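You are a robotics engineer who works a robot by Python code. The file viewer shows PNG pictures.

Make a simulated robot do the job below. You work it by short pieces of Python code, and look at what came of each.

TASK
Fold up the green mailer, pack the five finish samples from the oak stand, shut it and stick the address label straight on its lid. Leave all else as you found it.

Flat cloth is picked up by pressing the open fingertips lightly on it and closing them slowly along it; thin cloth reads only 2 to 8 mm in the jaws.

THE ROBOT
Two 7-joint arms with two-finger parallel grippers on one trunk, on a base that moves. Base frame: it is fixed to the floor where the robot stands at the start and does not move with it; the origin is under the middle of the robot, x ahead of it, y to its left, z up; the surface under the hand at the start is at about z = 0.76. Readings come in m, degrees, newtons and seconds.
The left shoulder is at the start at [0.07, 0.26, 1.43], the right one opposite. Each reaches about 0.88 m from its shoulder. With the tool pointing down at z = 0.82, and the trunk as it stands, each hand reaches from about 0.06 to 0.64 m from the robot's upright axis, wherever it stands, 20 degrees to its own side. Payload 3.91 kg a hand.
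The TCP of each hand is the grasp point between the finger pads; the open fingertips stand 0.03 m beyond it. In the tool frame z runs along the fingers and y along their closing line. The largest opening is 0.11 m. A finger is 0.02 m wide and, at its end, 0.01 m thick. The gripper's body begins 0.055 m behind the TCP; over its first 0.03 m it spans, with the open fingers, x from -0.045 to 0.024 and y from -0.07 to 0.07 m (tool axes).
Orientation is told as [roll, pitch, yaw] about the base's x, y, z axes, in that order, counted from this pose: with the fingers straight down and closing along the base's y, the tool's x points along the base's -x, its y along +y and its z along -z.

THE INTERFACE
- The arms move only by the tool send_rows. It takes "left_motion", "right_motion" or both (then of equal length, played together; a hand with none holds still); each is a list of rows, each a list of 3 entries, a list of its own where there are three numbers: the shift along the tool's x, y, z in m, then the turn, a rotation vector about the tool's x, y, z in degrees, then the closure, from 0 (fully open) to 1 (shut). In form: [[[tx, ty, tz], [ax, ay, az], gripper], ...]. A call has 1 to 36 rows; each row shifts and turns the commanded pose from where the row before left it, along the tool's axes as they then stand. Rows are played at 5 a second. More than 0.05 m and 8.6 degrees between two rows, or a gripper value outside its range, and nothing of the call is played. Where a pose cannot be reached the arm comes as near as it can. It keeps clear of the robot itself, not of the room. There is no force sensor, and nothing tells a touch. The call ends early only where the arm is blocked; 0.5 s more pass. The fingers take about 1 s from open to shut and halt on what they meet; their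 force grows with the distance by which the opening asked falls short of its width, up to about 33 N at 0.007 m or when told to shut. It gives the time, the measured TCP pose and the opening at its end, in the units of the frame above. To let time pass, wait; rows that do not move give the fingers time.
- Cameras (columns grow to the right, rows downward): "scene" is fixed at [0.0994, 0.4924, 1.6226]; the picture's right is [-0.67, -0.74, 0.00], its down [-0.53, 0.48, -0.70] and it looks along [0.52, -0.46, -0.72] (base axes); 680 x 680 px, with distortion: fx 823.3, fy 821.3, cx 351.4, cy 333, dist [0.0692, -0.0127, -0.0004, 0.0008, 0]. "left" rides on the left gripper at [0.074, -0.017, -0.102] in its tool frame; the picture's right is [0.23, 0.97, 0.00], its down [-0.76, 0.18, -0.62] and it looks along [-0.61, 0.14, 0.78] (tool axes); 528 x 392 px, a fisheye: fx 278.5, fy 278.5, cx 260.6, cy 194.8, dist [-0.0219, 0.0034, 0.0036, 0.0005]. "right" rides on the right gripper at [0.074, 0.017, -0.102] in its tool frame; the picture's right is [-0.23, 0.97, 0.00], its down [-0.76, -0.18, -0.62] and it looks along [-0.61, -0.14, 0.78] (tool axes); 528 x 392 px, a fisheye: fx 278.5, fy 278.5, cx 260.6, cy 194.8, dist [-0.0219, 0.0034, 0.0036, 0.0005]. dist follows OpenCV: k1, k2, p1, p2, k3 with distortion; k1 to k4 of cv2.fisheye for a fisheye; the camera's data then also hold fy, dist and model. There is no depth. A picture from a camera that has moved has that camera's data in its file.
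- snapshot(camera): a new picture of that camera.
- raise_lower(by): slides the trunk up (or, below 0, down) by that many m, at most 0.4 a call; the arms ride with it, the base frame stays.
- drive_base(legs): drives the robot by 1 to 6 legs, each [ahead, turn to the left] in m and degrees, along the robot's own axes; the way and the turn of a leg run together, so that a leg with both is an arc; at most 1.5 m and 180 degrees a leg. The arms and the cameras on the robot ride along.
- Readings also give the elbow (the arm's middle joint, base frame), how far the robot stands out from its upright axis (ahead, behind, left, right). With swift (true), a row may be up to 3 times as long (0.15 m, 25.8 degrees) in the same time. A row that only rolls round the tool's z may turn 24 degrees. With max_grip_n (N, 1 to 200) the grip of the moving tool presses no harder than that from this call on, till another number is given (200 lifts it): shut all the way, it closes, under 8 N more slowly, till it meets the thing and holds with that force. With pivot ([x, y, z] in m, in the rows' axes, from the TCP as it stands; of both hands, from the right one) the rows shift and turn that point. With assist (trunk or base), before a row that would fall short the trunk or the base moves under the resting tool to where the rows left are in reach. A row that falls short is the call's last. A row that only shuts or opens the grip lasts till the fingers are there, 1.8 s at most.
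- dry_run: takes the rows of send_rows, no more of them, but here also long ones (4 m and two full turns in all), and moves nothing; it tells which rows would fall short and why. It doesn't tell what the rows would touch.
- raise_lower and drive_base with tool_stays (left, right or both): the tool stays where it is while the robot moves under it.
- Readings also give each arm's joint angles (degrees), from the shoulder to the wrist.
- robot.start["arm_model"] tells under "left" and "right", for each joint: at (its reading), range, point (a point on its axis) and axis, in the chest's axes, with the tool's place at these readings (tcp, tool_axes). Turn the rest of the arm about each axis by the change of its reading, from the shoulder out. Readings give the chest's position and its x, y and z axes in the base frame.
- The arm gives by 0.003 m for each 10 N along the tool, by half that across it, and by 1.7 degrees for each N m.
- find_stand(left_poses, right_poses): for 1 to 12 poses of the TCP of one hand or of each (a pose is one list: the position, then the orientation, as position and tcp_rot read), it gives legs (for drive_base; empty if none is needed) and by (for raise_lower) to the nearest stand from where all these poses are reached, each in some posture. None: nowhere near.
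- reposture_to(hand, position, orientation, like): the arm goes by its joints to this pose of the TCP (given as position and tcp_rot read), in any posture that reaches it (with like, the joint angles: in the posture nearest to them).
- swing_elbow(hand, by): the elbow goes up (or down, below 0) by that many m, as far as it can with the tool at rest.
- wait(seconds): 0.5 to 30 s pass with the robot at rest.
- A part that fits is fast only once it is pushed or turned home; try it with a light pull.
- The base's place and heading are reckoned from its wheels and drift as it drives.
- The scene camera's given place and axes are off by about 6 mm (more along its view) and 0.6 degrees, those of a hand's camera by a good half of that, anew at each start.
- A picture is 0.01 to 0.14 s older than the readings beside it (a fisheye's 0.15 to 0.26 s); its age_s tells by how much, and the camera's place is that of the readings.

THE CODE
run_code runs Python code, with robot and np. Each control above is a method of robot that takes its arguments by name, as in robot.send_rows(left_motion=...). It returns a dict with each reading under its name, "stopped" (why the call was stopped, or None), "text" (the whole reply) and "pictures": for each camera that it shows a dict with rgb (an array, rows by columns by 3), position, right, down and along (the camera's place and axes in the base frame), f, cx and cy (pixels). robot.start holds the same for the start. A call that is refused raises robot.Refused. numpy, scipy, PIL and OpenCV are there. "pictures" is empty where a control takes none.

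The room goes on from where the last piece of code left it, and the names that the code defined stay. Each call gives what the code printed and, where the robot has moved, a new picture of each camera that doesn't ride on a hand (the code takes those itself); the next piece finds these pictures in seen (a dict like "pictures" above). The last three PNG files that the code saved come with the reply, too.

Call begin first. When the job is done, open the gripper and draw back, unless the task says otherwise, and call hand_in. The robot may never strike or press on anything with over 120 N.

Request:
begin()

```text
The code runs in /workdir/runs/start0.
time_s: 0.0
left_position: [0.4813, 0.5615, 0.9748]
left_tcp_rot: [0.0, -0.1, 0.0]
left_gripper_width: 0.1101
left_joint angles: [22.9, 16.1, 32.2, 78.1, 2.0, -105.9, -37.5]
left_elbow: [0.2334, 0.3813, 1.107]
right_position: [0.5468, -0.3544, 1.0652]
right_tcp_rot: [0.0, 0.0, 0.1]
right_gripper_width: 0.1097
right_joint angles: [78.7, 42.7, -90.6, 84.6, -81.0, -7.5, 131.4]
right_elbow: [0.3637, -0.4937, 1.3712]
trunk travel left (down, up): [-0.94, 0.0]
robot x, y, heading: [-0.0017, 0.0003, 0.1]
stands out: [0.611, 0.284, 0.631, 0.564]
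chest position: [-0.0011, -0.0002, 1.4297]
chest axes: [[1.0, 0.0, -0.0002], [0.0, 1.0, 0.0], [0.0002, 0.0, 1.0]]
at 0 s; pictures: scene
```

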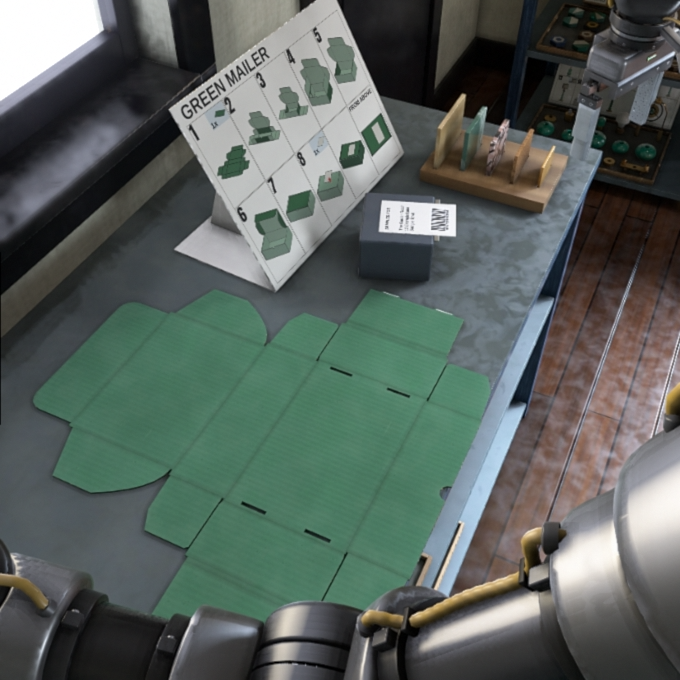

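```python
from PIL import Image
import json
print(robot.start.keys())
print(robot.start['arm_model'])
print(robot.start['text'])
for c in ['left','right']:
    r=robot.snapshot(camera=c)
    p=r['pictures'][c]
    print({k:v for k,v in p.items() if k!='rgb'})
    Image.fromarray(p['rgb']).resize((1056,784),Image.LANCZOS).save(c+'.png')
p=robot.start['pictures']['scene']
print({k:v for k,v in p.items() if k!='rgb'})
Image.fromarray(p['rgb']).crop((150,0,450,300)).resize((1200,1200),Image.LANCZOS).save('card.png')
```

```text
dict_keys(['stopped', 'text', 'time_s', 'left_position', 'left_tcp_rot', 'left_gripper_width', 'left_joint angles', 'left_elbow', 'right_position', 'right_tcp_rot', 'right_gripper_width', 'right_joint angles', 'right_elbow', 'trunk travel left (down, up)', 'robot x, y, heading', 'stands out', 'chest position', 'chest axes', 'pictures', 'arm_model'])
{'left': {'at': [22.87, 16.13, 32.22, 78.12, 1.95, -105.86, -37.52], 'range': [[-66.0, 170.0], [-23.0, 147.0], [-147.0, 147.0], [2.0, 144.0], [-84.0, 84.0], [-115.0, 115.0], [-172.0, 172.0]], 'point': [[0.0698, 0.1878, 0.0001], [0.0698, 0.2601, 0.0001], [0.1122, 0.2917, -0.1004], [0.2335, 0.3812, -0.3204], [0.422, 0.5159, -0.2868], [0.4811, 0.5613, -0.2656], [0.4811, 0.5613, -0.3206]], 'axis': [[0.0, -1.0, 0.0], [0.9213, 0.0, 0.3888], [-0.3735, -0.2779, 0.885], [0.5827, -0.8127, -0.0092], [-0.2169, -0.1665, 0.9619], [0.609, -0.7931, 0.0001], [-0.0002, 0.0, 1.0]], 'slides': [False, False, False, False, False, False, False], 'tcp': [0.4811, 0.5613, -0.4556], 'tool_axes': [[-1.0, 0.0, -0.0002], [0.0, 1.0, 0.0], [0.0002, 0.0, -1.0]]}, 'right': {'at': [78.69, 42.68, -90.55, 84.61, -80.99, -7.48, 131.38], 'range': [[-66.0, 170.0], [-23.0, 147.0], [-147.0, 147.0], [2.0, 144.0], [-84.0, 84.0], [-115.0, 115.0], [-172.0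, 172.0]], 'point': [[0.0698, -0.1878, 0.0001], [0.0698, -0.2602, 0.0001], [0.1516, -0.3371, -0.0163], [0.3631, -0.4939, -0.0589], [0.5523, -0.3619, -0.0989], [0.5456, -0.3543, -0.1758], [0.5456, -0.3543, -0.2308]], 'axis': [[0.0, -1.0, 0.0], [-0.196, 0.0, -0.9806], [0.7209, -0.6779, -0.1441], [0.2024, 0.0071, 0.9793], [0.6554, -0.744, -0.1301], [0.7504, 0.661, 0.0001], [0.0001, 0.0, -1.0]], 'slides': [False, False, False, False, False, False, False], 'tcp': [0.5456, -0.3543, -0.3658], 'tool_axes': [[-1.0, 0.0001, -0.0001], [0.0001, 1.0, 0.0], [0.0001, 0.0, -1.0]]}}
time_s: 0.0
left_position: [0.4813, 0.5615, 0.9748]
left_tcp_rot: [0.0, -0.1, 0.0]
left_gripper_width: 0.1101
left_joint angles: [22.9, 16.1, 32.2, 78.1, 2.0, -105.9, -37.5]
left_elbow: [0.2334, 0.3813, 1.107]
right_position: [0.5468, -0.3544, 1.0652]
right_tcp_rot: [0.0, 0.0, 0.1]
right_gripper_width: 0.1097
right_joint angles: [78.7, 42.7, -90.6, 84.6, -81.0, -7.5, 131.4]
right_elbow: [0.3637, -0.4937, 1.3712]
trunk travel left (down, up): [-0.94, 0.0]
robot x, y, heading: [-0.0017, 0.0003, 0.1]
stands out: [0.611, 0.284, 0.631, 0.564]
chest position: [-0.0011, -0.0002, 1.4297]
chest axes: [[1.0, 0.0, -0.0002], [0.0, 1.0, 0.0], [0.0002, 0.0, 1.0]]
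{'position': array([0.4071, 0.5437, 1.075 ]), 'right': array([-0.2268,  0.9739, -0.0017]), 'down': array([0.7621, 0.1785, 0.6224]), 'along': array([ 0.6065,  0.1399, -0.7827]), 'f': 278.5, 'cx': 260.6, 'cy': 194.8, 'fy': 278.5, 'dist': array([-0.0219,  0.0034,  0.0036,  0.0005]), 'model': 'fisheye', 'age_s': 0.209}
{'position': array([ 0.471 , -0.3367,  1.1662]), 'right': array([ 0.2274,  0.9738, -0.0016]), 'down': array([ 0.7623, -0.177 ,  0.6226]), 'along': array([ 0.6061, -0.1429, -0.7825]), 'f': 278.5, 'cx': 260.6, 'cy': 194.8, 'fy': 278.5, 'dist': array([-0.0219,  0.0034,  0.0036,  0.0005]), 'model': 'fisheye', 'age_s': 0.2}
{'position': array([0.0994, 0.4924, 1.6226]), 'right': array([-0.6675, -0.7446,  0.    ]), 'down': array([-0.5347,  0.4793, -0.696 ]), 'along': array([ 0.5182, -0.4645, -0.7181]), 'f': 823.3, 'cx': 351.4, 'cy': 333.0, 'fy': 821.3, 'dist': array([ 0.0692, -0.0127, -0.0004,  0.0008,  0.    ]), 'model': 'radial', 'age_s': 0.085}
at 0 s; pictures: left.png, right.png, card.png
```

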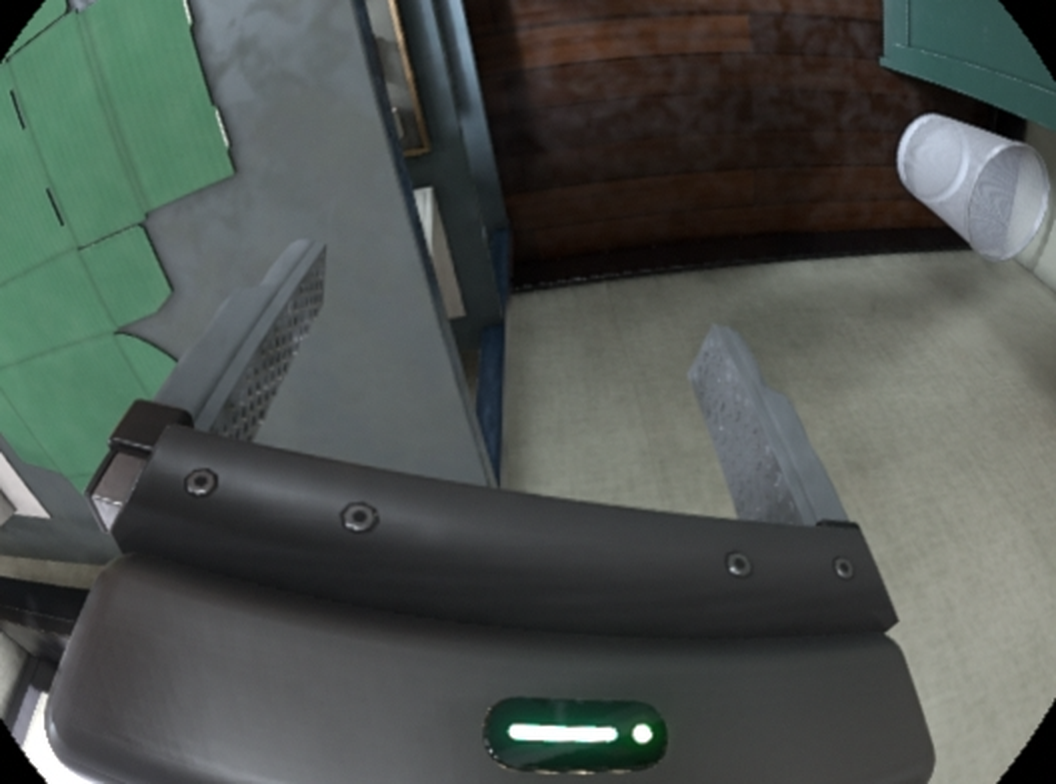

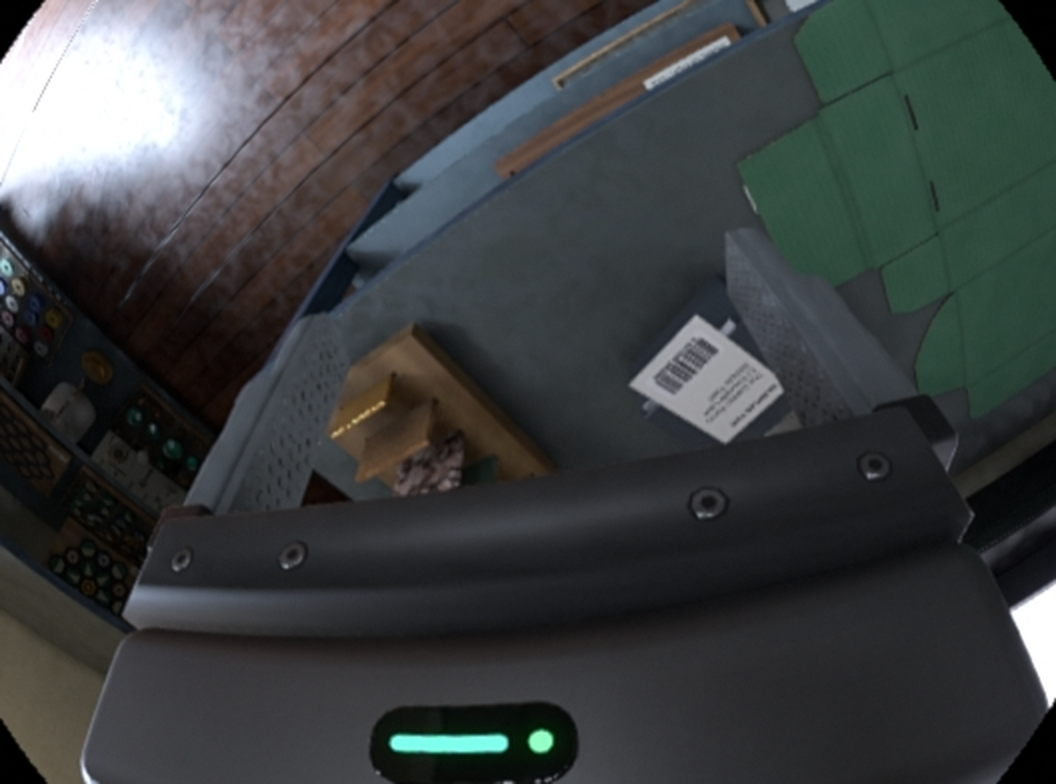

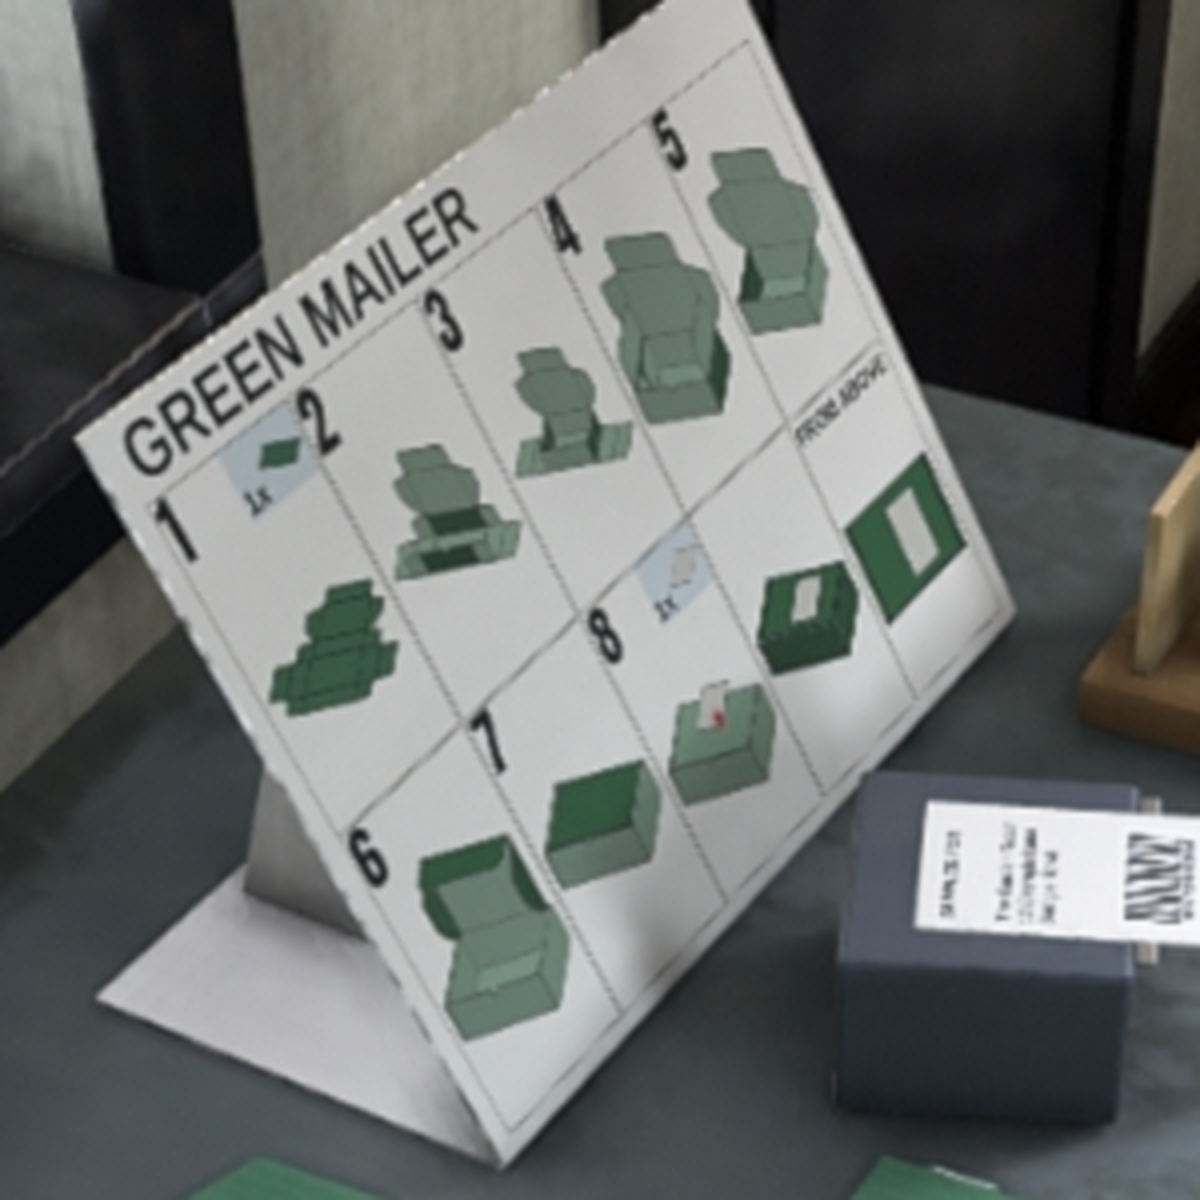

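```python
lib = r'''
import numpy as np, cv2
from PIL import Image, ImageDraw
from scipy.spatial.transform import Rotation as Rot, Slerp
R0=np.diag([-1.,1.,-1.])
def rpy2R(rpy): return Rot.from_euler('xyz',rpy,degrees=True).as_matrix()@R0
def R2rpy(R): return Rot.from_matrix(R@R0.T).as_euler('xyz',degrees=True)
def camR(p): return np.array([p['right'],p['down'],p['along']],float)
def camK(p): return np.array([[p['f'],0,p['cx']],[0,p.get('fy',p['f']),p['cy']],[0,0,1.]])
def proj(p,X):
    X=np.atleast_2d(np.asarray(X,float)); Xc=(X-p['position'])@camR(p).T
    d=np.asarray(p['dist'],float)
    if p['model']=='fisheye':
        r=np.hypot(Xc[:,0],Xc[:,1]); th=np.arctan2(r,Xc[:,2])
        td=th*(1+d[0]*th**2+d[1]*th**4+d[2]*th**6+d[3]*th**8)
        s=td/np.maximum(r,1e-9); x=Xc[:,0]*s; y=Xc[:,1]*s
    else:
        a=Xc[:,0]/Xc[:,2]; b=Xc[:,1]/Xc[:,2]; r2=a*a+b*b
        k=1+d[0]*r2+d[1]*r2**2+d[4]*r2**3
        x=a*k+2*d[2]*a*b+d[3]*(r2+2*a*a); y=b*k+d[2]*(r2+2*b*b)+2*d[3]*a*b
    return np.c_[x*p['f']+p['cx'],y*p['fy']+p['cy']]
def ray(p,uv):
    uv=np.atleast_2d(np.asarray(uv,float)); d=np.asarray(p['dist'],float)
    if p['model']=='fisheye':
        x=(uv[:,0]-p['cx'])/p['f']; y=(uv[:,1]-p['cy'])/p['fy']; td=np.hypot(x,y); th=td.copy()
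        for _ in range(20): th=td/(1+d[0]*th**2+d[1]*th**4+d[2]*th**6+d[3]*th**8)
        s=np.sin(th)/np.maximum(td,1e-9); v=np.c_[x*s,y*s,np.cos(th)]
    else:
        n=cv2.undistortPoints(uv.reshape(-1,1,2),camK(p),d).reshape(-1,2); v=np.c_[n,np.ones(len(n))]
    v=v@camR(p); return v/np.linalg.norm(v,axis=1,keepdims=True)
def onz(p,uv,z):
    v=ray(p,uv); t=(z-p['position'][2])/v[:,2]; return p['position']+v*t[:,None]
def onplane(p,uv,pt,n):
    v=ray(p,uv); n=np.asarray(n,float); t=((np.asarray(pt)-p['position'])@n)/(v@n); return p['position']+v*t[:,None]
def tri(obs):
    A=np.zeros((3,3)); b=np.zeros(3)
    for p,uv in obs:
        v=ray(p,uv)[0]; M=np.eye(3)-np.outer(v,v); A+=M; b+=M@p['position']
    X=np.linalg.solve(A,b)
    return X,[np.round(proj(p,X)[0]-uv,1) for p,uv in obs]
def ortho(p,z,xr,yr,res=0.001,grid=0.05,name=None):
    # picture up = +x, left = +y
    xs=np.arange(xr[1],xr[0],-res); ys=np.arange(yr[1],yr[0],-res)
    X,Y=np.meshgrid(xs,ys,indexing='ij'); P=np.c_[X.ravel(),Y.ravel(),np.full(X.size,z)]
    uv=proj(p,P).astype(np.float32).reshape(len(xs),len(ys),2)
    im=cv2.remap(p['rgb'],uv[...,0],uv[...,1],cv2.INTER_CUBIC)
    if grid:
        im=im.copy(); ov=im.copy()
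        for x in np.arange(np.ceil(xr[0]/grid)*grid,xr[1],grid):
            r=int(round((xr[1]-x)/res)); cv2.line(ov,(0,r),(im.shape[1],r),(255,255,0),1); cv2.putText(im,'%.2f'%x,(2,r-2),0,0.45,(255,255,0),1)
        for y in np.arange(np.ceil(yr[0]/grid)*grid,yr[1],grid):
            c=int(round((yr[1]-y)/res)); cv2.line(ov,(c,0),(c,im.shape[0]),(255,255,0),1); cv2.putText(im,'%.2f'%y,(c+2,12),0,0.45,(255,255,0),1)
        im=cv2.addWeighted(im,0.75,ov,0.25,0)
    if name: Image.fromarray(im).save(name)
    return im
def crop(p,box,s,name,gain=1.0):
    im=p['rgb'] if isinstance(p,dict) else p
    im=np.clip(im.astype(float)*gain,0,255).astype(np.uint8)
    Image.fromarray(im).crop(box).resize((int((box[2]-box[0])*s),int((box[3]-box[1])*s)),Image.LANCZOS).save(name)
'''
open('lib.py','w').write(lib); exec(lib)
np.set_printoptions(precision=4,suppress=True,linewidth=160)
S0=robot.start['pictures']['scene']
ortho(S0,0.76,(0.2,1.1),(-0.7,0.6),res=0.001,name='o.png');
```

```text
at 0 s; pictures: o.png
```

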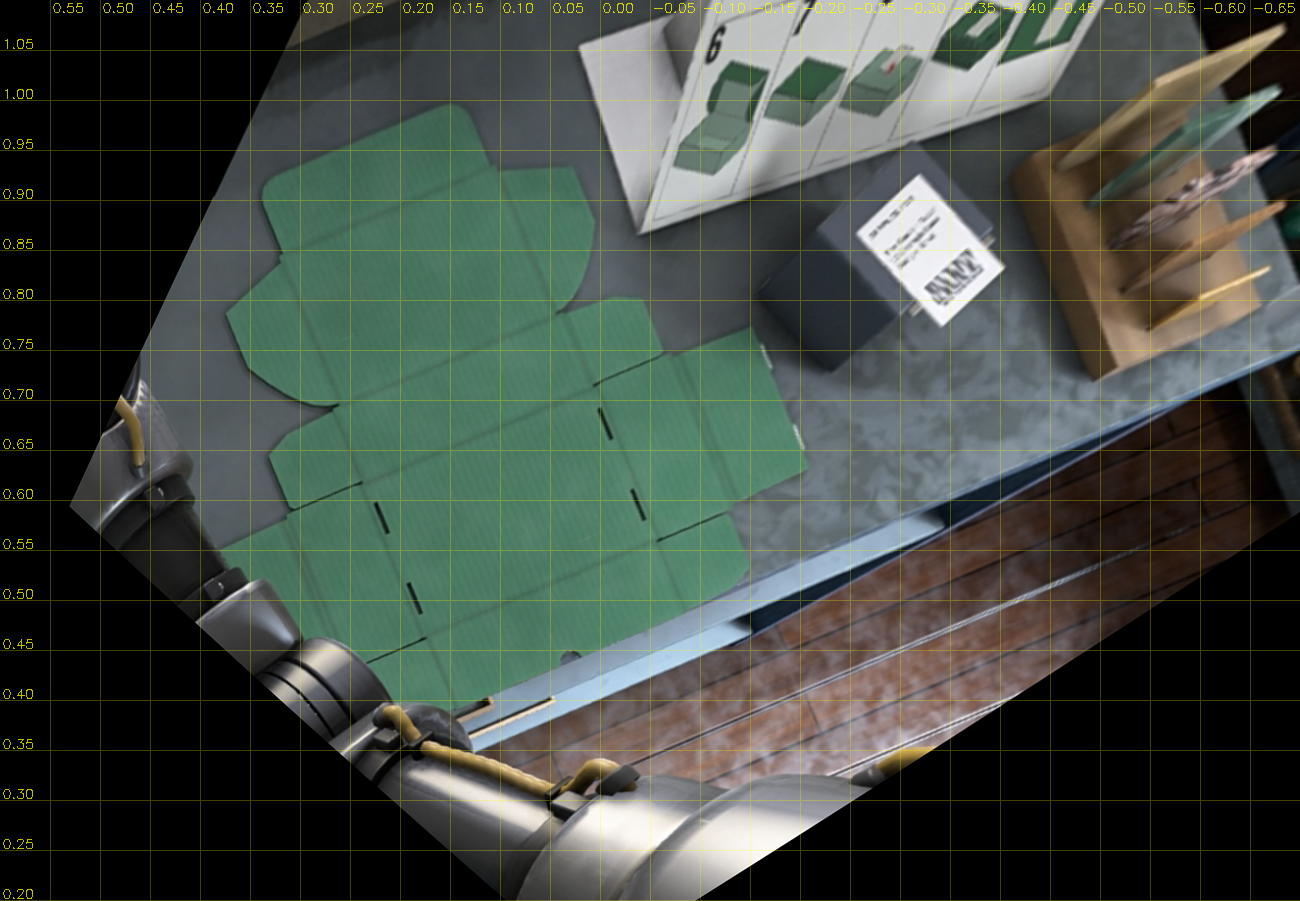

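```python
src=np.float32([[169,109],[334,-6],[404,153],[276,291]])
dst=np.float32([[0,0],[1400,0],[1400,990],[0,990]])
H=cv2.getPerspectiveTransform(src,dst)
Image.fromarray(cv2.warpPerspective(S0['rgb'],H,(1400,990),flags=cv2.INTER_CUBIC)).save('card.png')
crop(S0,(340,70,620,350),4,'c2.png')
print(onz(S0,[[276,291],[404,153]],0.76))
```

```text
[[ 0.8661 -0.0395  0.76  ]
 [ 1.0021 -0.4469  0.76  ]]
at 0 s; pictures: card.png, c2.png
```

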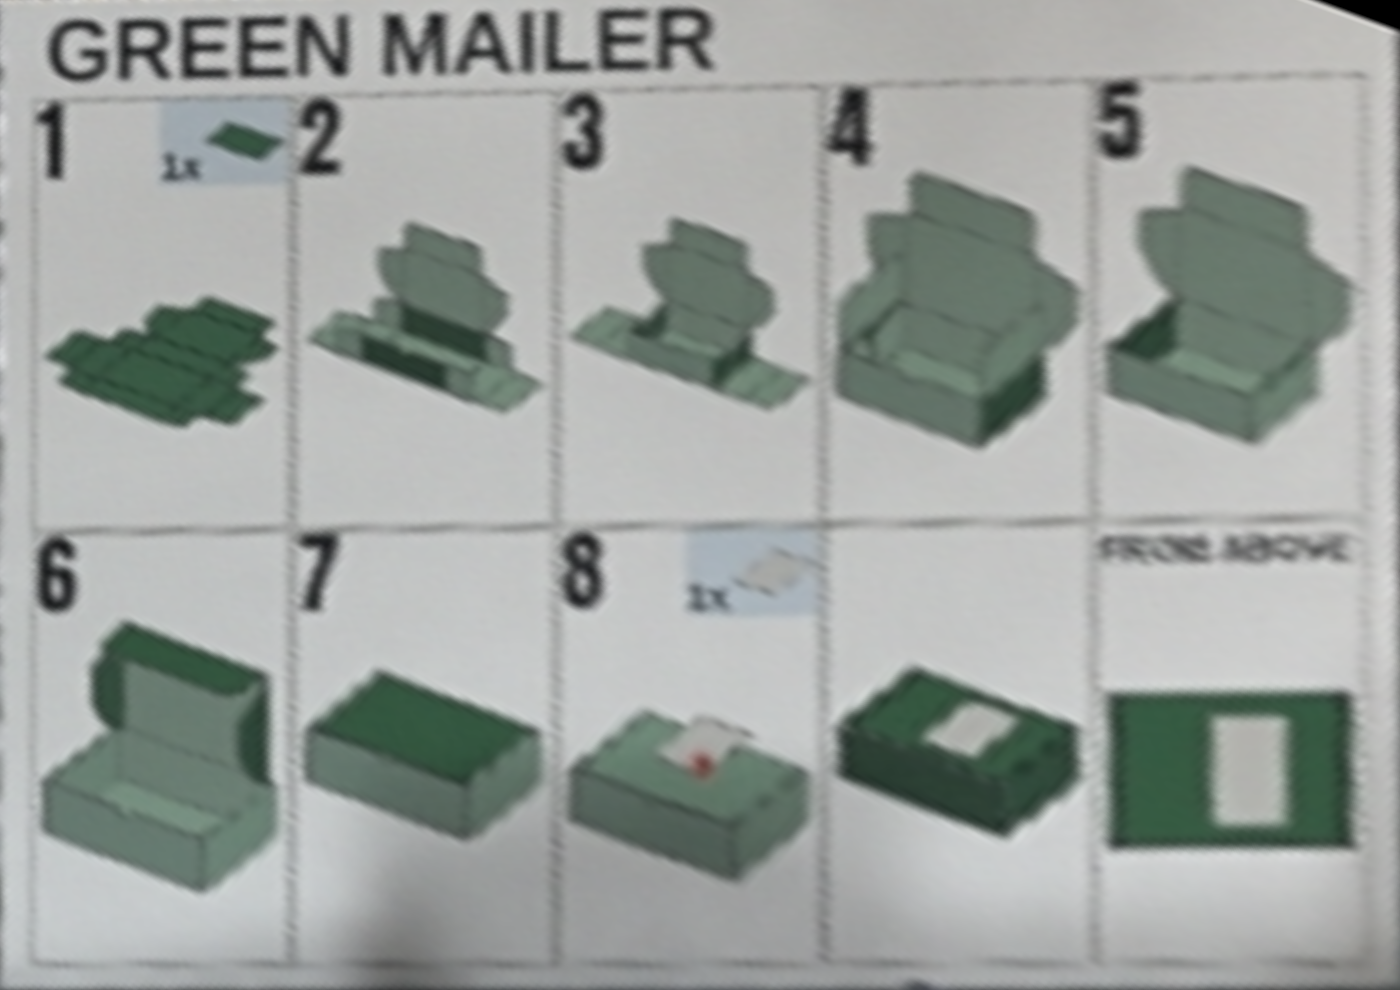

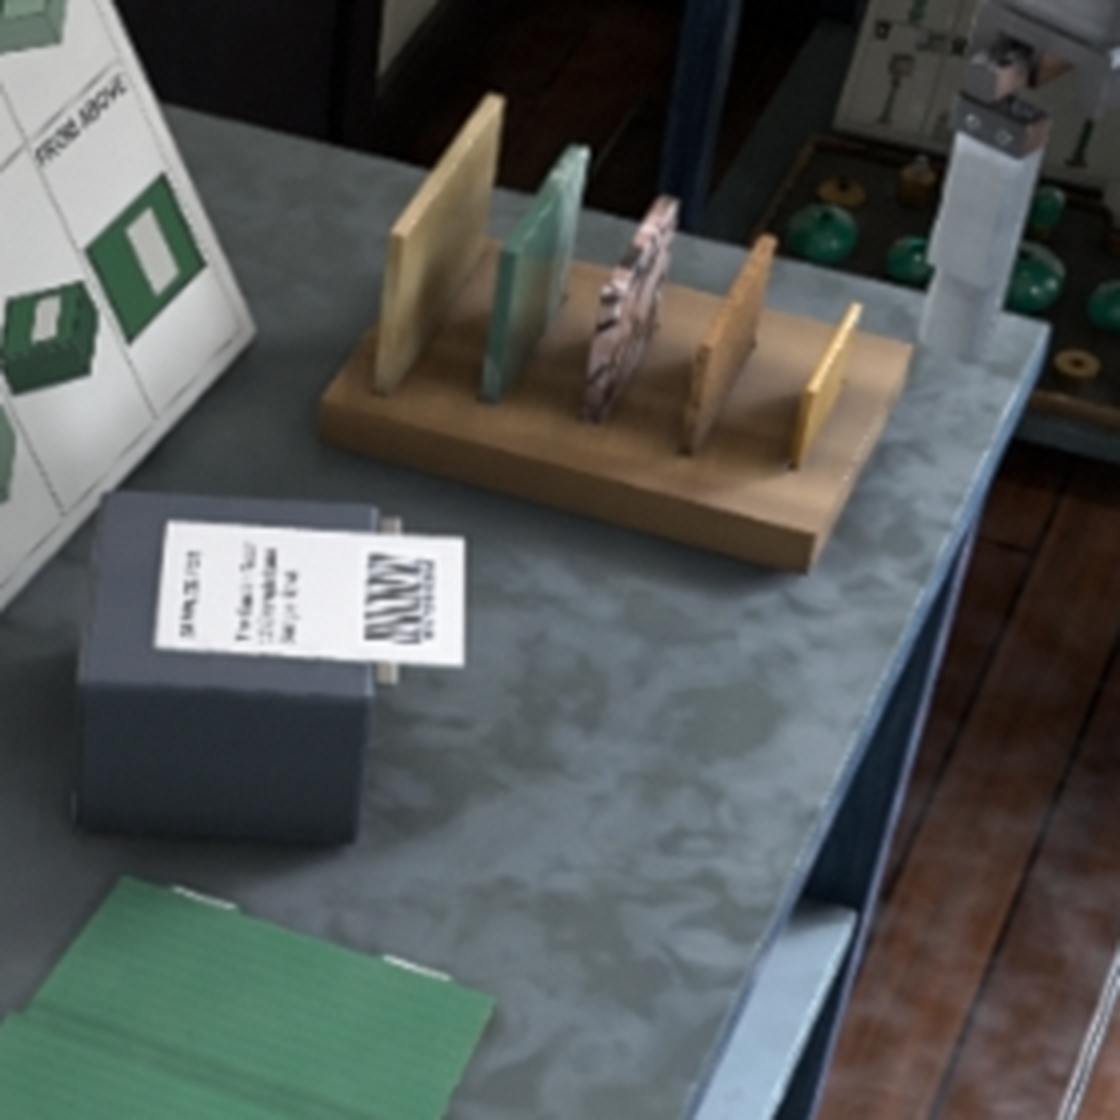

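```python
lib2 = r'''
LAST={}
CMD={}
def upd(r):
    for k,v in r.items():
        if k not in ('pictures','text'): LAST[k]=v
def meas(h): return np.array(LAST[h+'_position'],float), rpy2R(LAST[h+'_tcp_rot'])
def sync(h,g=None):
    p,R=meas(h); CMD[h]=[p,R,CMD[h][2] if (g is None and h in CMD) else (g or 0.)]
def gw(w): return float(np.clip(1-w/0.11,0,1))
def ang(Ra,Rb): return np.degrees(Rot.from_matrix(Ra.T@Rb).magnitude())
def seg(a,b,step=0.03,astep=7.,n=None):
    p0,R0_,g0=a; p1,R1,g1=b
    if n is None: n=max(1,int(np.ceil(max(np.linalg.norm(p1-p0)/step,ang(R0_,R1)/astep))))
    rv=Rot.from_matrix(R0_.T@R1).as_rotvec()
    return [[p0+(p1-p0)*t,R0_@Rot.from_rotvec(rv*t).as_matrix(),g0+(g1-g0)*t] for t in np.arange(1,n+1)/n]
def path(h,wps,step=0.03,astep=7.,start=None):
    cur=start or CMD[h]; out=[]
    for w in wps:
        w=list(w)+[None]*(3-len(w))
        b=[cur[0] if w[0] is None else np.array(w[0],float),cur[1] if w[1] is None else w[1],cur[2] if w[2] is None else w[2]]
        out+=seg(cur,b,step,astep); cur=b
    return out
def torows(a,tr):
    rows=[]
    for b in tr:
        rows.append([(a[1].T@(b[0]-a[0])).tolist(),np.degrees(Rot.from_matrix(a[1].T@b[1]).as_rotvec()).tolist(),float(np.clip(b[2],0,1))]); a=b
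    return rows
def status(hs=('left','right')):
    for h in hs:
        p,R=meas(h); print(h,'meas',toT(p),'err',toTv(p-CMD[h][0]),'ang %.1f'%ang(R,CMD[h][1]),'w',LAST[h+'_gripper_width'],'q',LAST[h+'_joint angles'],'elb',toT(LAST[h+'_elbow']))
def play(left=None,right=None,quiet=False,**kw):
    T={h:list(t) for h,t in (('left',left),('right',right)) if t}
    n=max(len(t) for t in T.values())
    for h in T: T[h]+= [T[h][-1]]*(n-len(T[h]))
    for i in range(0,n,36):
        a={h+'_motion':torows(CMD[h],T[h][i:i+36]) for h in T}
        r=robot.send_rows(**a,**kw); upd(r)
        for h in T: CMD[h]=list(T[h][i:i+36][-1])
        extra=[l for l in r['text'].split('\n') if l.split(':')[0] not in KNOWN]
        if r['stopped'] or extra:
            print('STOP:',r['stopped'],extra)
            if r['stopped'] or any('short' in e for e in extra):
                status(T.keys())
                for h in T: sync(h)
                raise RuntimeError('stopped')
    if not quiet: status(T.keys())
    return r
def go(h,*wps,step=0.03,astep=7.,**kw): return play(**{h:path(h,wps,step,astep)},**kw)
def grip(h,g,**kw): return play(**{h:[[CMD[h][0],CMD[h][1],g]]},**kw)
def dry(left=None,right=None):
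    T={h:list(t) for h,t in (('left',left),('right',right)) if t}
    n=max(len(t) for t in T.values())
    for h in T: T[h]+= [T[h][-1]]*(n-len(T[h]))
    idx=list(range(n)) if n<=36 else sorted(set(np.round(np.linspace(0,n-1,36)).astype(int)))
    r=robot.dry_run(**{h+'_motion':torows(CMD[h],[T[h][i] for i in idx]) for h in T})
    print('DRY',len(idx),[l for l in r['text'].split('\n') if l.split(':')[0] not in KNOWN])
    return r
def snap(c,name=None,s=2,rot=True,gain=1.0):
    r=robot.snapshot(camera=c); p=r['pictures'][c]
    if name:
        im=Image.fromarray(np.clip(p['rgb']*float(gain),0,255).astype(np.uint8)); im=im.resize((int(im.width*s),int(im.height*s)),Image.LANCZOS)
        im.save(name)
    return p
TH=np.radians(23.)
def RT(): return Rot.from_euler('z',TH).as_matrix()
def toT(p): return np.asarray(p,float)@RT()
def toTv(p): return np.asarray(p,float)@RT()
def W(u,v=None,z=None): return RT()@np.array(u if v is None else [u,v,z],float)
def Rw(roll=0,pitch=0,yaw=0): return RT()@rpy2R([roll,pitch,yaw])
def Rzy(z,y):
    z=np.array(z,float); z/=np.linalg.norm(z); y=np.array(y,float); y-=z*(y@z); y/=np.linalg.norm(y)
    return RT()@np.c_[np.cross(y,z),y,z]
'''
open('lib2.py','w').write(lib2); exec(lib2)
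KNOWN=set(l.split(':')[0] for l in robot.start['text'].split('\n'))
upd(robot.start); sync('left',0.); sync('right',0.)
status()
dry(right=path('right',[(W(0.42,-0.35,1.05),Rw(0,0,0))]))
dry(left=path('left',[(W(0.42,0.25,1.05),Rw(0,0,0))]))
```

```text
left meas [0.6624 0.3288 0.9748] err [0. 0. 0.] ang 0.0 w 0.1101 q [22.9, 16.1, 32.2, 78.1, 2.0, -105.9, -37.5] elb [0.3638 0.2598 1.107 ]
right meas [ 0.3649 -0.5399  1.0652] err [0. 0. 0.] ang 0.0 w 0.1097 q [78.7, 42.7, -90.6, 84.6, -81.0, -7.5, 131.4] elb [ 0.1419 -0.5966  1.3712]
DRY 7 ['every row is in reach']
DRY 9 ["left hand would fall short: row 2, 3, 4, 5, 6, 7, 8, 9 (row 2: the arm would meet the robot's body; short by 0.019 m and 2.0 degrees; another posture of the arm reaches the last pose; with assist the robot looks for a place from which the rows are in reach)"]
at 0 s; pictures: scene
```

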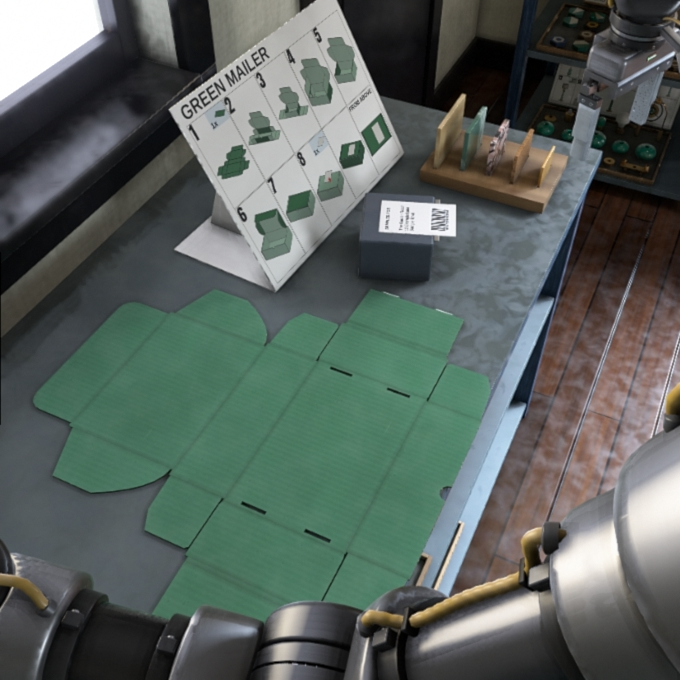

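```python
lib3 = r'''
from scipy.optimize import least_squares
AM=robot.start['arm_model']
def chest():
    return np.array(LAST['chest position'],float), np.array(LAST['chest axes'],float).T
def rodr(a,t):
    K=np.array([[0,-a[2],a[1]],[a[2],0,-a[0]],[-a[1],a[0],0]]); return np.eye(3)+np.sin(t)*K+(1-np.cos(t))*K@K
def fk(h,q,ch=None,jac=False):
    m=AM[h]; cp,cR=ch or chest(); R=cR.copy(); t=cp.copy(); pts=[]; axs=[]
    for i in range(7):
        a=np.array(m['axis'][i]); a=a/np.linalg.norm(a); p=np.array(m['point'][i])
        pts.append(R@p+t); axs.append(R@a)
        Ri=rodr(a,np.radians(q[i]-m['at'][i])); t=t+R@(p-Ri@p); R=R@Ri
    P=R@np.array(m['tcp'])+t; Rt=R@np.array(m['tool_axes']).T
    if jac: return P,Rt,np.array(pts),np.array(axs)
    return P,Rt,np.array(pts)
def ik1(h,p,R,q0,ch=None,it=60,mg=3):
    rg=np.array(AM[h]['range']); q=np.array(q0,float)
    for _ in range(it):
        P,Rt,pts,axs=fk(h,q,ch,True)
        e=np.r_[p-P,0.3*cv2.Rodrigues(R@Rt.T)[0].ravel()]
        if np.linalg.norm(e)<3e-4: return q,True
        J=np.r_[np.cross(axs,P-pts).T,0.3*axs.T]
        dq=J.T@np.linalg.solve(J@J.T+1e-4*np.eye(6),e)
        lo=(q<=rg[:,0]+mg)&(dq<0)|(q>=rg[:,1]-mg)&(dq>0)
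        if lo.any():
            J[:,lo]=0; dq=J.T@np.linalg.solve(J@J.T+1e-4*np.eye(6),e)
        dq=np.degrees(dq); dq*=min(1,20/max(1e-9,abs(dq).max()))
        q=np.clip(q+dq,rg[:,0]+mg,rg[:,1]-mg)
    return q,False
def iks(h,p,R,ch=None,n=40,show=6,seed=0):
    rg=np.array(AM[h]['range']); rs=np.random.RandomState(seed); out=[]
    for _ in range(n):
        q,ok=ik1(h,p,R,rg[:,0]+rs.rand(7)*(rg[:,1]-rg[:,0]),ch)
        if ok:
            m=np.minimum(q-rg[:,0],rg[:,1]-q).min(); out.append((m,q))
    out.sort(key=lambda a:-a[0])
    for m,q in out[:show]: print('  m%.0f'%m,np.round(q),'elb',np.round(toT(fk(h,q,ch)[2][3]),2))
    return [q for m,q in out]
def repo(h,p,R,like=None):
    kw={} if like is None else {'like':[float(x) for x in like]}
    r=robot.reposture_to(hand=h,position=[float(x) for x in p],orientation=[float(x) for x in R2rpy(R)],**kw); upd(r)
    if r['stopped']: print('STOP',r['stopped']); sync(h)
    else: CMD[h]=[np.array(p,float),R,CMD[h][2]]
    status([h]); return r
'''
open('lib3.py','w').write(lib3); exec(lib3)
print(fk('left',LAST['left_joint angles'])[0])
go('right',(W(0.30,-0.35,1.08),Rw(0,35,0)))
p=snap('right','a.png')
ortho(p,0.0,(-0.5,0.8),(-0.7,0.7),res=0.002,grid=0.1,name='b.png');
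```

```text
[0.4801 0.5606 0.974 ]
STOP: None ["right joints allow a turn about the tool's z of: [30.0, -320.0]"]
right meas [ 0.2978 -0.3486  1.0793] err [-0.0022  0.0014 -0.0007] ang 0.3 w 0.1097 q [94.4, 12.0, -126.0, 93.3, -75.7, 31.1, 141.5] elb [ 0.2865 -0.4654  1.4379]
at 2 s; pictures: scene, a.png, b.png
```

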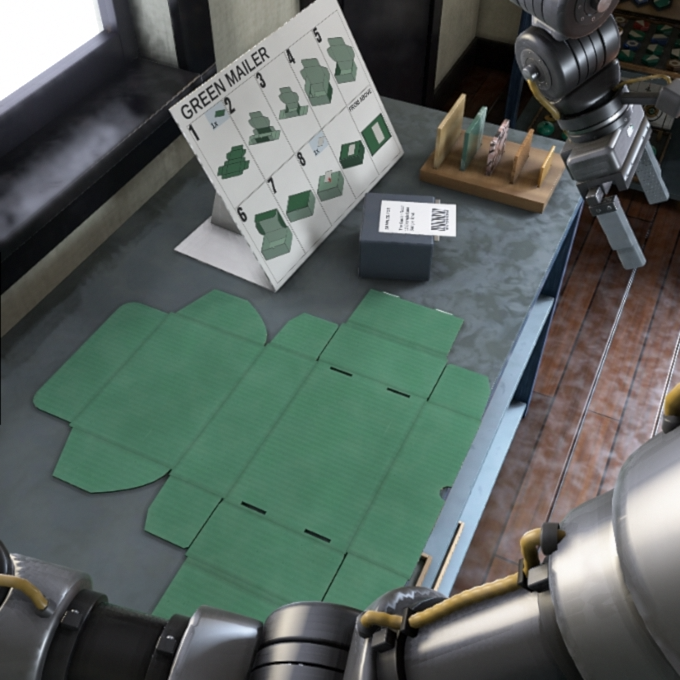

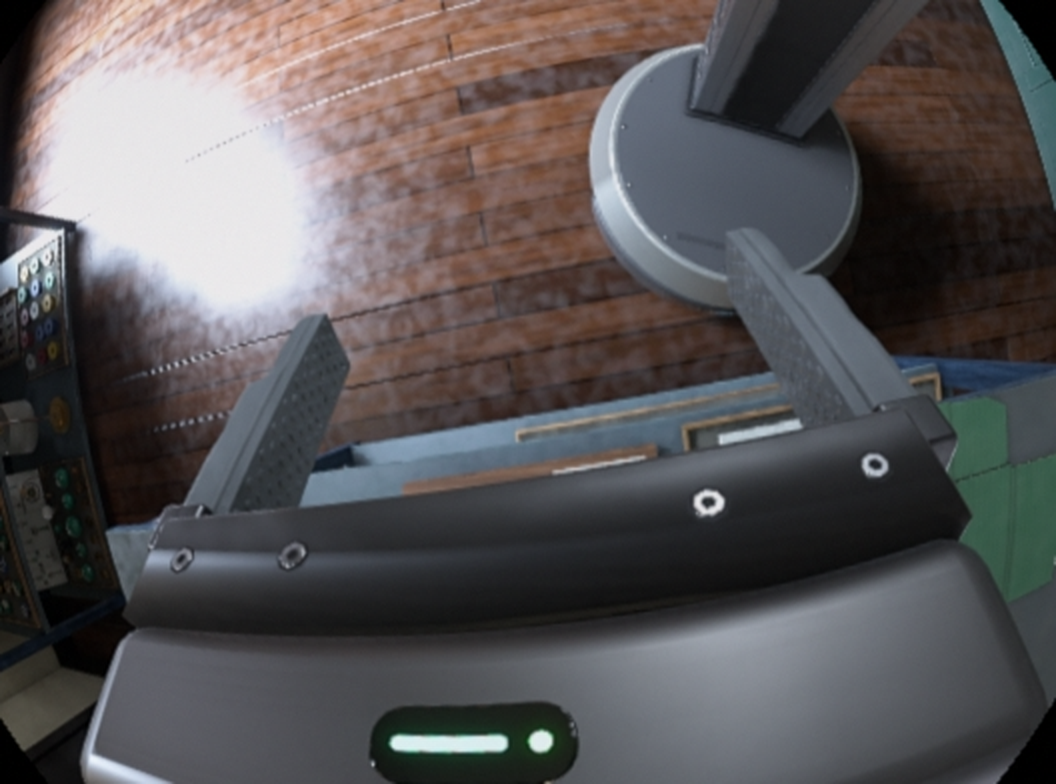

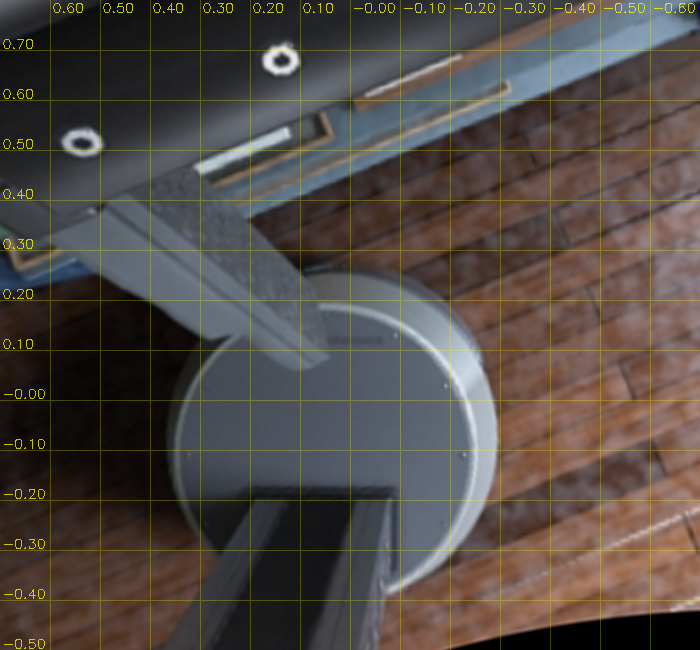

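```python
KNOWN|={"right joints allow a turn about the tool's z of","left joints allow a turn about the tool's z of"}
print('left, down, high'); iks('left',np.array([0.42,0.25,1.1]),rpy2R([0,0,0]),n=60,show=10);
ch=(np.array([0,0,1.25]),np.eye(3))
for yaw in (0,90,-90,180):
    print('left, down, table',yaw); iks('left',np.array([0.56,0.08,0.82]),rpy2R([0,0,yaw]),ch,n=40,show=4);
print('left fwd'); iks('left',np.array([0.42,0.05,0.78]),rpy2R([0,-80,0]),ch,n=40,show=5);
```

```text
left, down, high
left, down, table 0
  m16 [  82.    4. -113.   68.  -65.    1.  156.] elb [0.51 0.07 1.18]
  m10 [  86.    2. -124.   71.  -57.    7.  162.] elb [0.51 0.05 1.21]
  m8 [ 75.   6. -97.  64. -76. -10. 148.] elb [0.51 0.08 1.15]
  m6 [ 73.   6. -94.  64. -78. -12. 147.] elb [0.5  0.08 1.14]
left, down, table 90
  m25 [  85.    3. -120.   70.  -59.    5. -110.] elb [0.51 0.06 1.2 ]
  m24 [  86.    2. -123.   71.  -57.    7. -108.] elb [0.51 0.05 1.21]
  m16 [  80.    5. -110.   68.  -68.   -1. -116.] elb [0.51 0.07 1.18]
  m15 [  79.    5. -107.   67.  -69.   -3. -117.] elb [0.51 0.07 1.17]
left, down, table -90
  m21 [  87.    1. -126.   71.  -55.    8.   73.] elb [0.51 0.05 1.21]
  m19 [  88.    1. -128.   72.  -53.    9.   75.] elb [0.51 0.05 1.22]
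  m16 [  80.    5. -109.   67.  -68.   -2.   64.] elb [0.51 0.07 1.17]
  m10 [  76.    6. -100.   65.  -74.   -8.   59.] elb [0.51 0.07 1.15]
left, down, table 180
  m25 [  86.    2. -122.   70.  -58.    6.  -19.] elb [0.51 0.06 1.2 ]
  m20 [  83.    4. -115.   69.  -64.    2.  -23.] elb [0.51 0.06 1.19]
  m17 [  81.    5. -110.   68.  -67.   -1.  -25.] elb [0.51 0.07 1.18]
  m16 [  89.    0. -131.   73.  -51.   11.  -14.] elb [0.51 0.04 1.23]
left fwd
  m23 [ -6.   3. -61.  90.  61.  -4.   3.] elb [0.14 0.21 0.87]
  m18 [-16.  -5. -41.  93.  40.   4.  -7.] elb [0.07 0.19 0.88]
  m17 [-17.  -6. -39.  93.  38.   4.  -9.] elb [0.06 0.19 0.89]
  m14 [-19.  -9. -33.  94.  32.   6. -12.] elb [0.05 0.18 0.89]
  m12 [-20. -11. -31.  94.  29.   6. -13.] elb [0.04 0.17 0.89]
at 2 s; pictures: none, as the robot has not moved
```

```python
tl=path('left',[(np.array([0.48,0.42,1.08]),rpy2R([0,-50,0]))])
dry(left=tl)
iks('right',np.array([0.48,-0.42,1.08]),rpy2R([0,-50,0]),show=8)
iks('left',np.array([0.48,0.42,1.08]),rpy2R([0,-50,0]),show=8)
tr=path('right',[(np.array([0.48,-0.42,1.08]),rpy2R([0,-50,0]))])
dry(right=tr);
```

```text
DRY 8 ['every row is in reach']
  m20 [ -8.  52.  -1. 124. -38. -48.  78.] elb [-0.15 -0.54  1.19]
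  m20 [ -7.  57.  -8. 124. -31. -48.  79.] elb [-0.15 -0.56  1.22]
  m20 [ -5.  61. -13. 124. -27. -48.  81.] elb [-0.15 -0.58  1.24]
  m20 [ 12.  73. -44. 124. -10. -47.  85.] elb [-0.13 -0.62  1.31]
  m20 [  78.   75. -126.  124.   10.  -47.   91.] elb [-0.07 -0.64  1.39]
  m20 [  66.   77. -110.  124.    6.  -47.   90.] elb [-0.09 -0.64  1.37]
  m20 [ 30.  76. -67. 124.  -4. -47.  87.] elb [-0.12 -0.63  1.33]
  m20 [ 39.  77. -78. 124.  -1. -47.  88.] elb [-0.11 -0.63  1.34]
  m21 [ -8.  51.   0. 123. -39. -48.  77.] elb [0.28 0.48 1.19]
  m21 [ -7.  57.  -7. 123. -32. -47.  79.] elb [0.29 0.5  1.22]
  m21 [ -6.  61. -12. 123. -27. -47.  80.] elb [0.3  0.51 1.24]
  m20 [ 12.  74. -43. 124. -10. -46.  85.] elb [0.35 0.52 1.31]
  m20 [  78.   75. -126.  124.   10.  -46.   91.] elb [0.41 0.5  1.39]
  m20 [ 29.  77. -66. 124.  -4. -46.  87.] elb [0.37 0.52 1.34]
  m20 [ 38.  77. -77. 124.  -1. -46.  88.] elb [0.38 0.51 1.35]
  m20 [  65.   77. -110.  124.    6.  -46.   90.] elb [0.4  0.5  1.37]
DRY 13 ['every row is in reach']
at 2 s; pictures: scene
```

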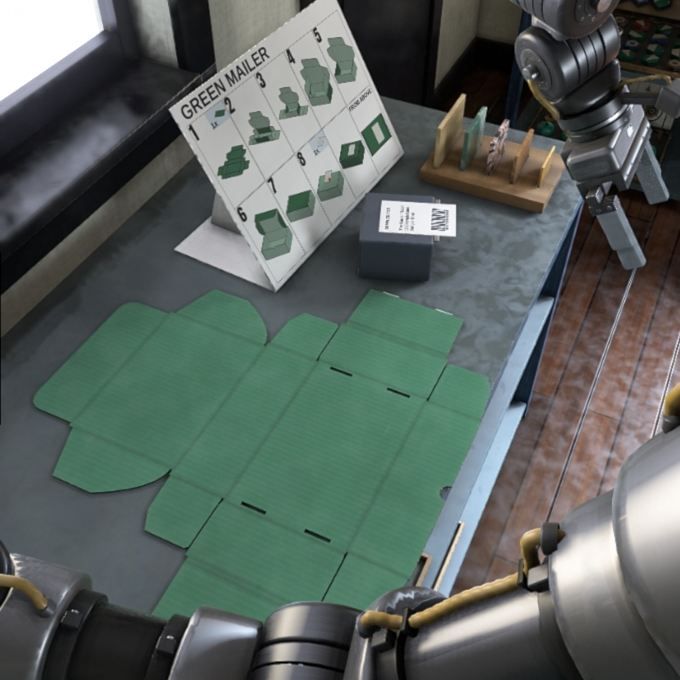

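```python
play(left=tl,right=tr)
r=robot.drive_base(legs=[[0,-62],[0.148,0],[0,85]]); upd(r); print(r['text'])
sync('left'); sync('right')
```

```text
left meas [0.608  0.2005 1.0776] err [ 0.002   0.0014 -0.0024] ang 0.1 w 0.1101 q [21.7, -11.3, 37.7, 121.3, 75.1, -99.1, -113.3] elb [0.2904 0.0948 1.0926]
right meas [ 0.2777 -0.5753  1.0773] err [-0.0001 -0.0012 -0.0027] ang 0.2 w 0.1097 q [71.8, 75.8, -118.8, 123.5, 9.1, -46.5, 90.2] elb [-0.0761 -0.6407  1.3778]
time_s: 14.2
left_position: [0.3473, 0.4434, 1.078]
left_tcp_rot: [-0.1, -49.9, 22.4]
left_gripper_width: 0.1101
left_joint angles: [21.8, -11.3, 37.8, 121.3, 74.9, -99.2, -113.2]
left_elbow: [0.201, 0.1464, 1.0914]
right_position: [0.6687, -0.3366, 1.0785]
right_tcp_rot: [-0.1, -50.0, 22.5]
right_gripper_width: 0.1097
right_joint angles: [71.6, 75.8, -118.5, 123.5, 8.9, -46.5, 90.2]
right_elbow: [0.4691, -0.6378, 1.3781]
trunk travel left (down, up): [-0.94, 0.0]
robot x, y, heading: [0.0647, -0.1314, 22.2]
stands out: [0.511, 0.284, 0.492, 0.696]
chest position: [0.0638, -0.1318, 1.4296]
chest axes: [[0.9241, 0.3822, -0.0001], [-0.3822, 0.9241, 0.0001], [0.0001, 0.0, 1.0]]
at 14 s; pictures: scene
```

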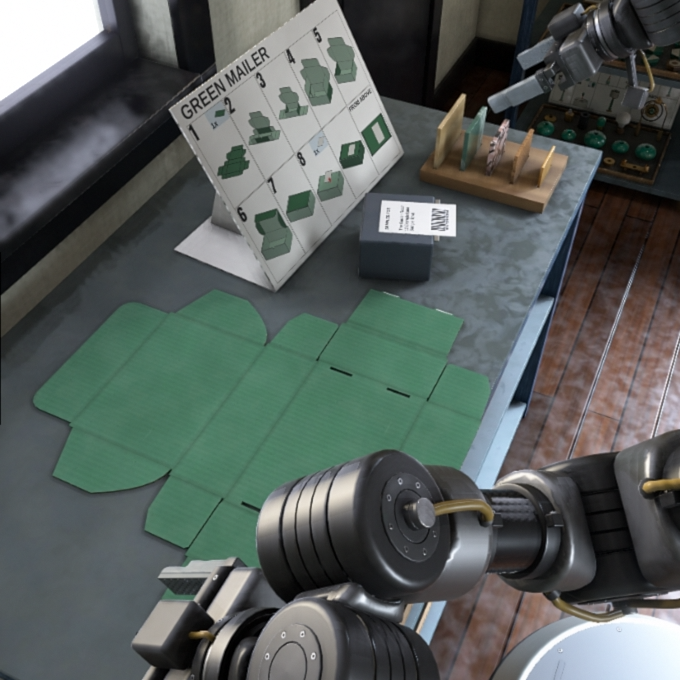

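```python
qs=iks('left',W(0.45,0.2,1.08),Rw(0,-40,0),show=10)
repo('left',W(0.45,0.2,1.08),Rw(0,-40,0),like=[0,50,-20,120,-25,-40,80])
go('right',(W(0.55,-0.30,1.0),Rw(0,-45,0)))
pr1=snap('right','a.png'); pl1=snap('left','b.png')
```

```text
m10 [  91.   63. -133.  134.  -20.  -59.  126.] elb [0.27 0.44 1.41]
  m10 [  82.   66. -121.  134.  -27.  -59.  126.] elb [0.26 0.45 1.39]
  m10 [  2.  -8.  16. 134.  37. -96. -53.] elb [0.12 0.07 1.05]
  m10 [  2.  -9.  17. 134.  34. -96. -53.] elb [0.12 0.06 1.06]
  m10 [  1.  -4.  12. 134.  42. -96. -53.] elb [0.11 0.09 1.05]
  m10 [ 60.  68. -91. 134. -41. -59. 127.] elb [0.23 0.45 1.35]
  m10 [ 37.  66. -60. 134. -55. -59. 128.] elb [0.2  0.45 1.3 ]
  m10 [ 24.  61. -39. 134. -68. -59. 129.] elb [0.19 0.43 1.25]
  m10 [ -0.  16. -10. 134.  70. -95. -51.] elb [0.11 0.21 1.06]
  m9 [  94.   62. -138.  134.  -17.  -59.  126.] elb [0.28 0.44 1.42]
left meas [0.4512 0.1997 1.0797] err [ 0.0012 -0.0003 -0.0003] ang 0.2 w 0.1101 q [36.4, 66.0, -58.3, 134.2, -55.3, -59.1, 127.7] elb [0.206  0.4433 1.2955]
right meas [ 0.5507 -0.3025  0.997 ] err [ 0.0007 -0.0025 -0.003 ] ang 0.3 w 0.1097 q [59.0, 30.5, -97.0, 105.8, -32.1, -70.7, 126.6] elb [ 0.3652 -0.5741  1.2502]
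at 22 s; pictures: scene, a.png, b.png
```

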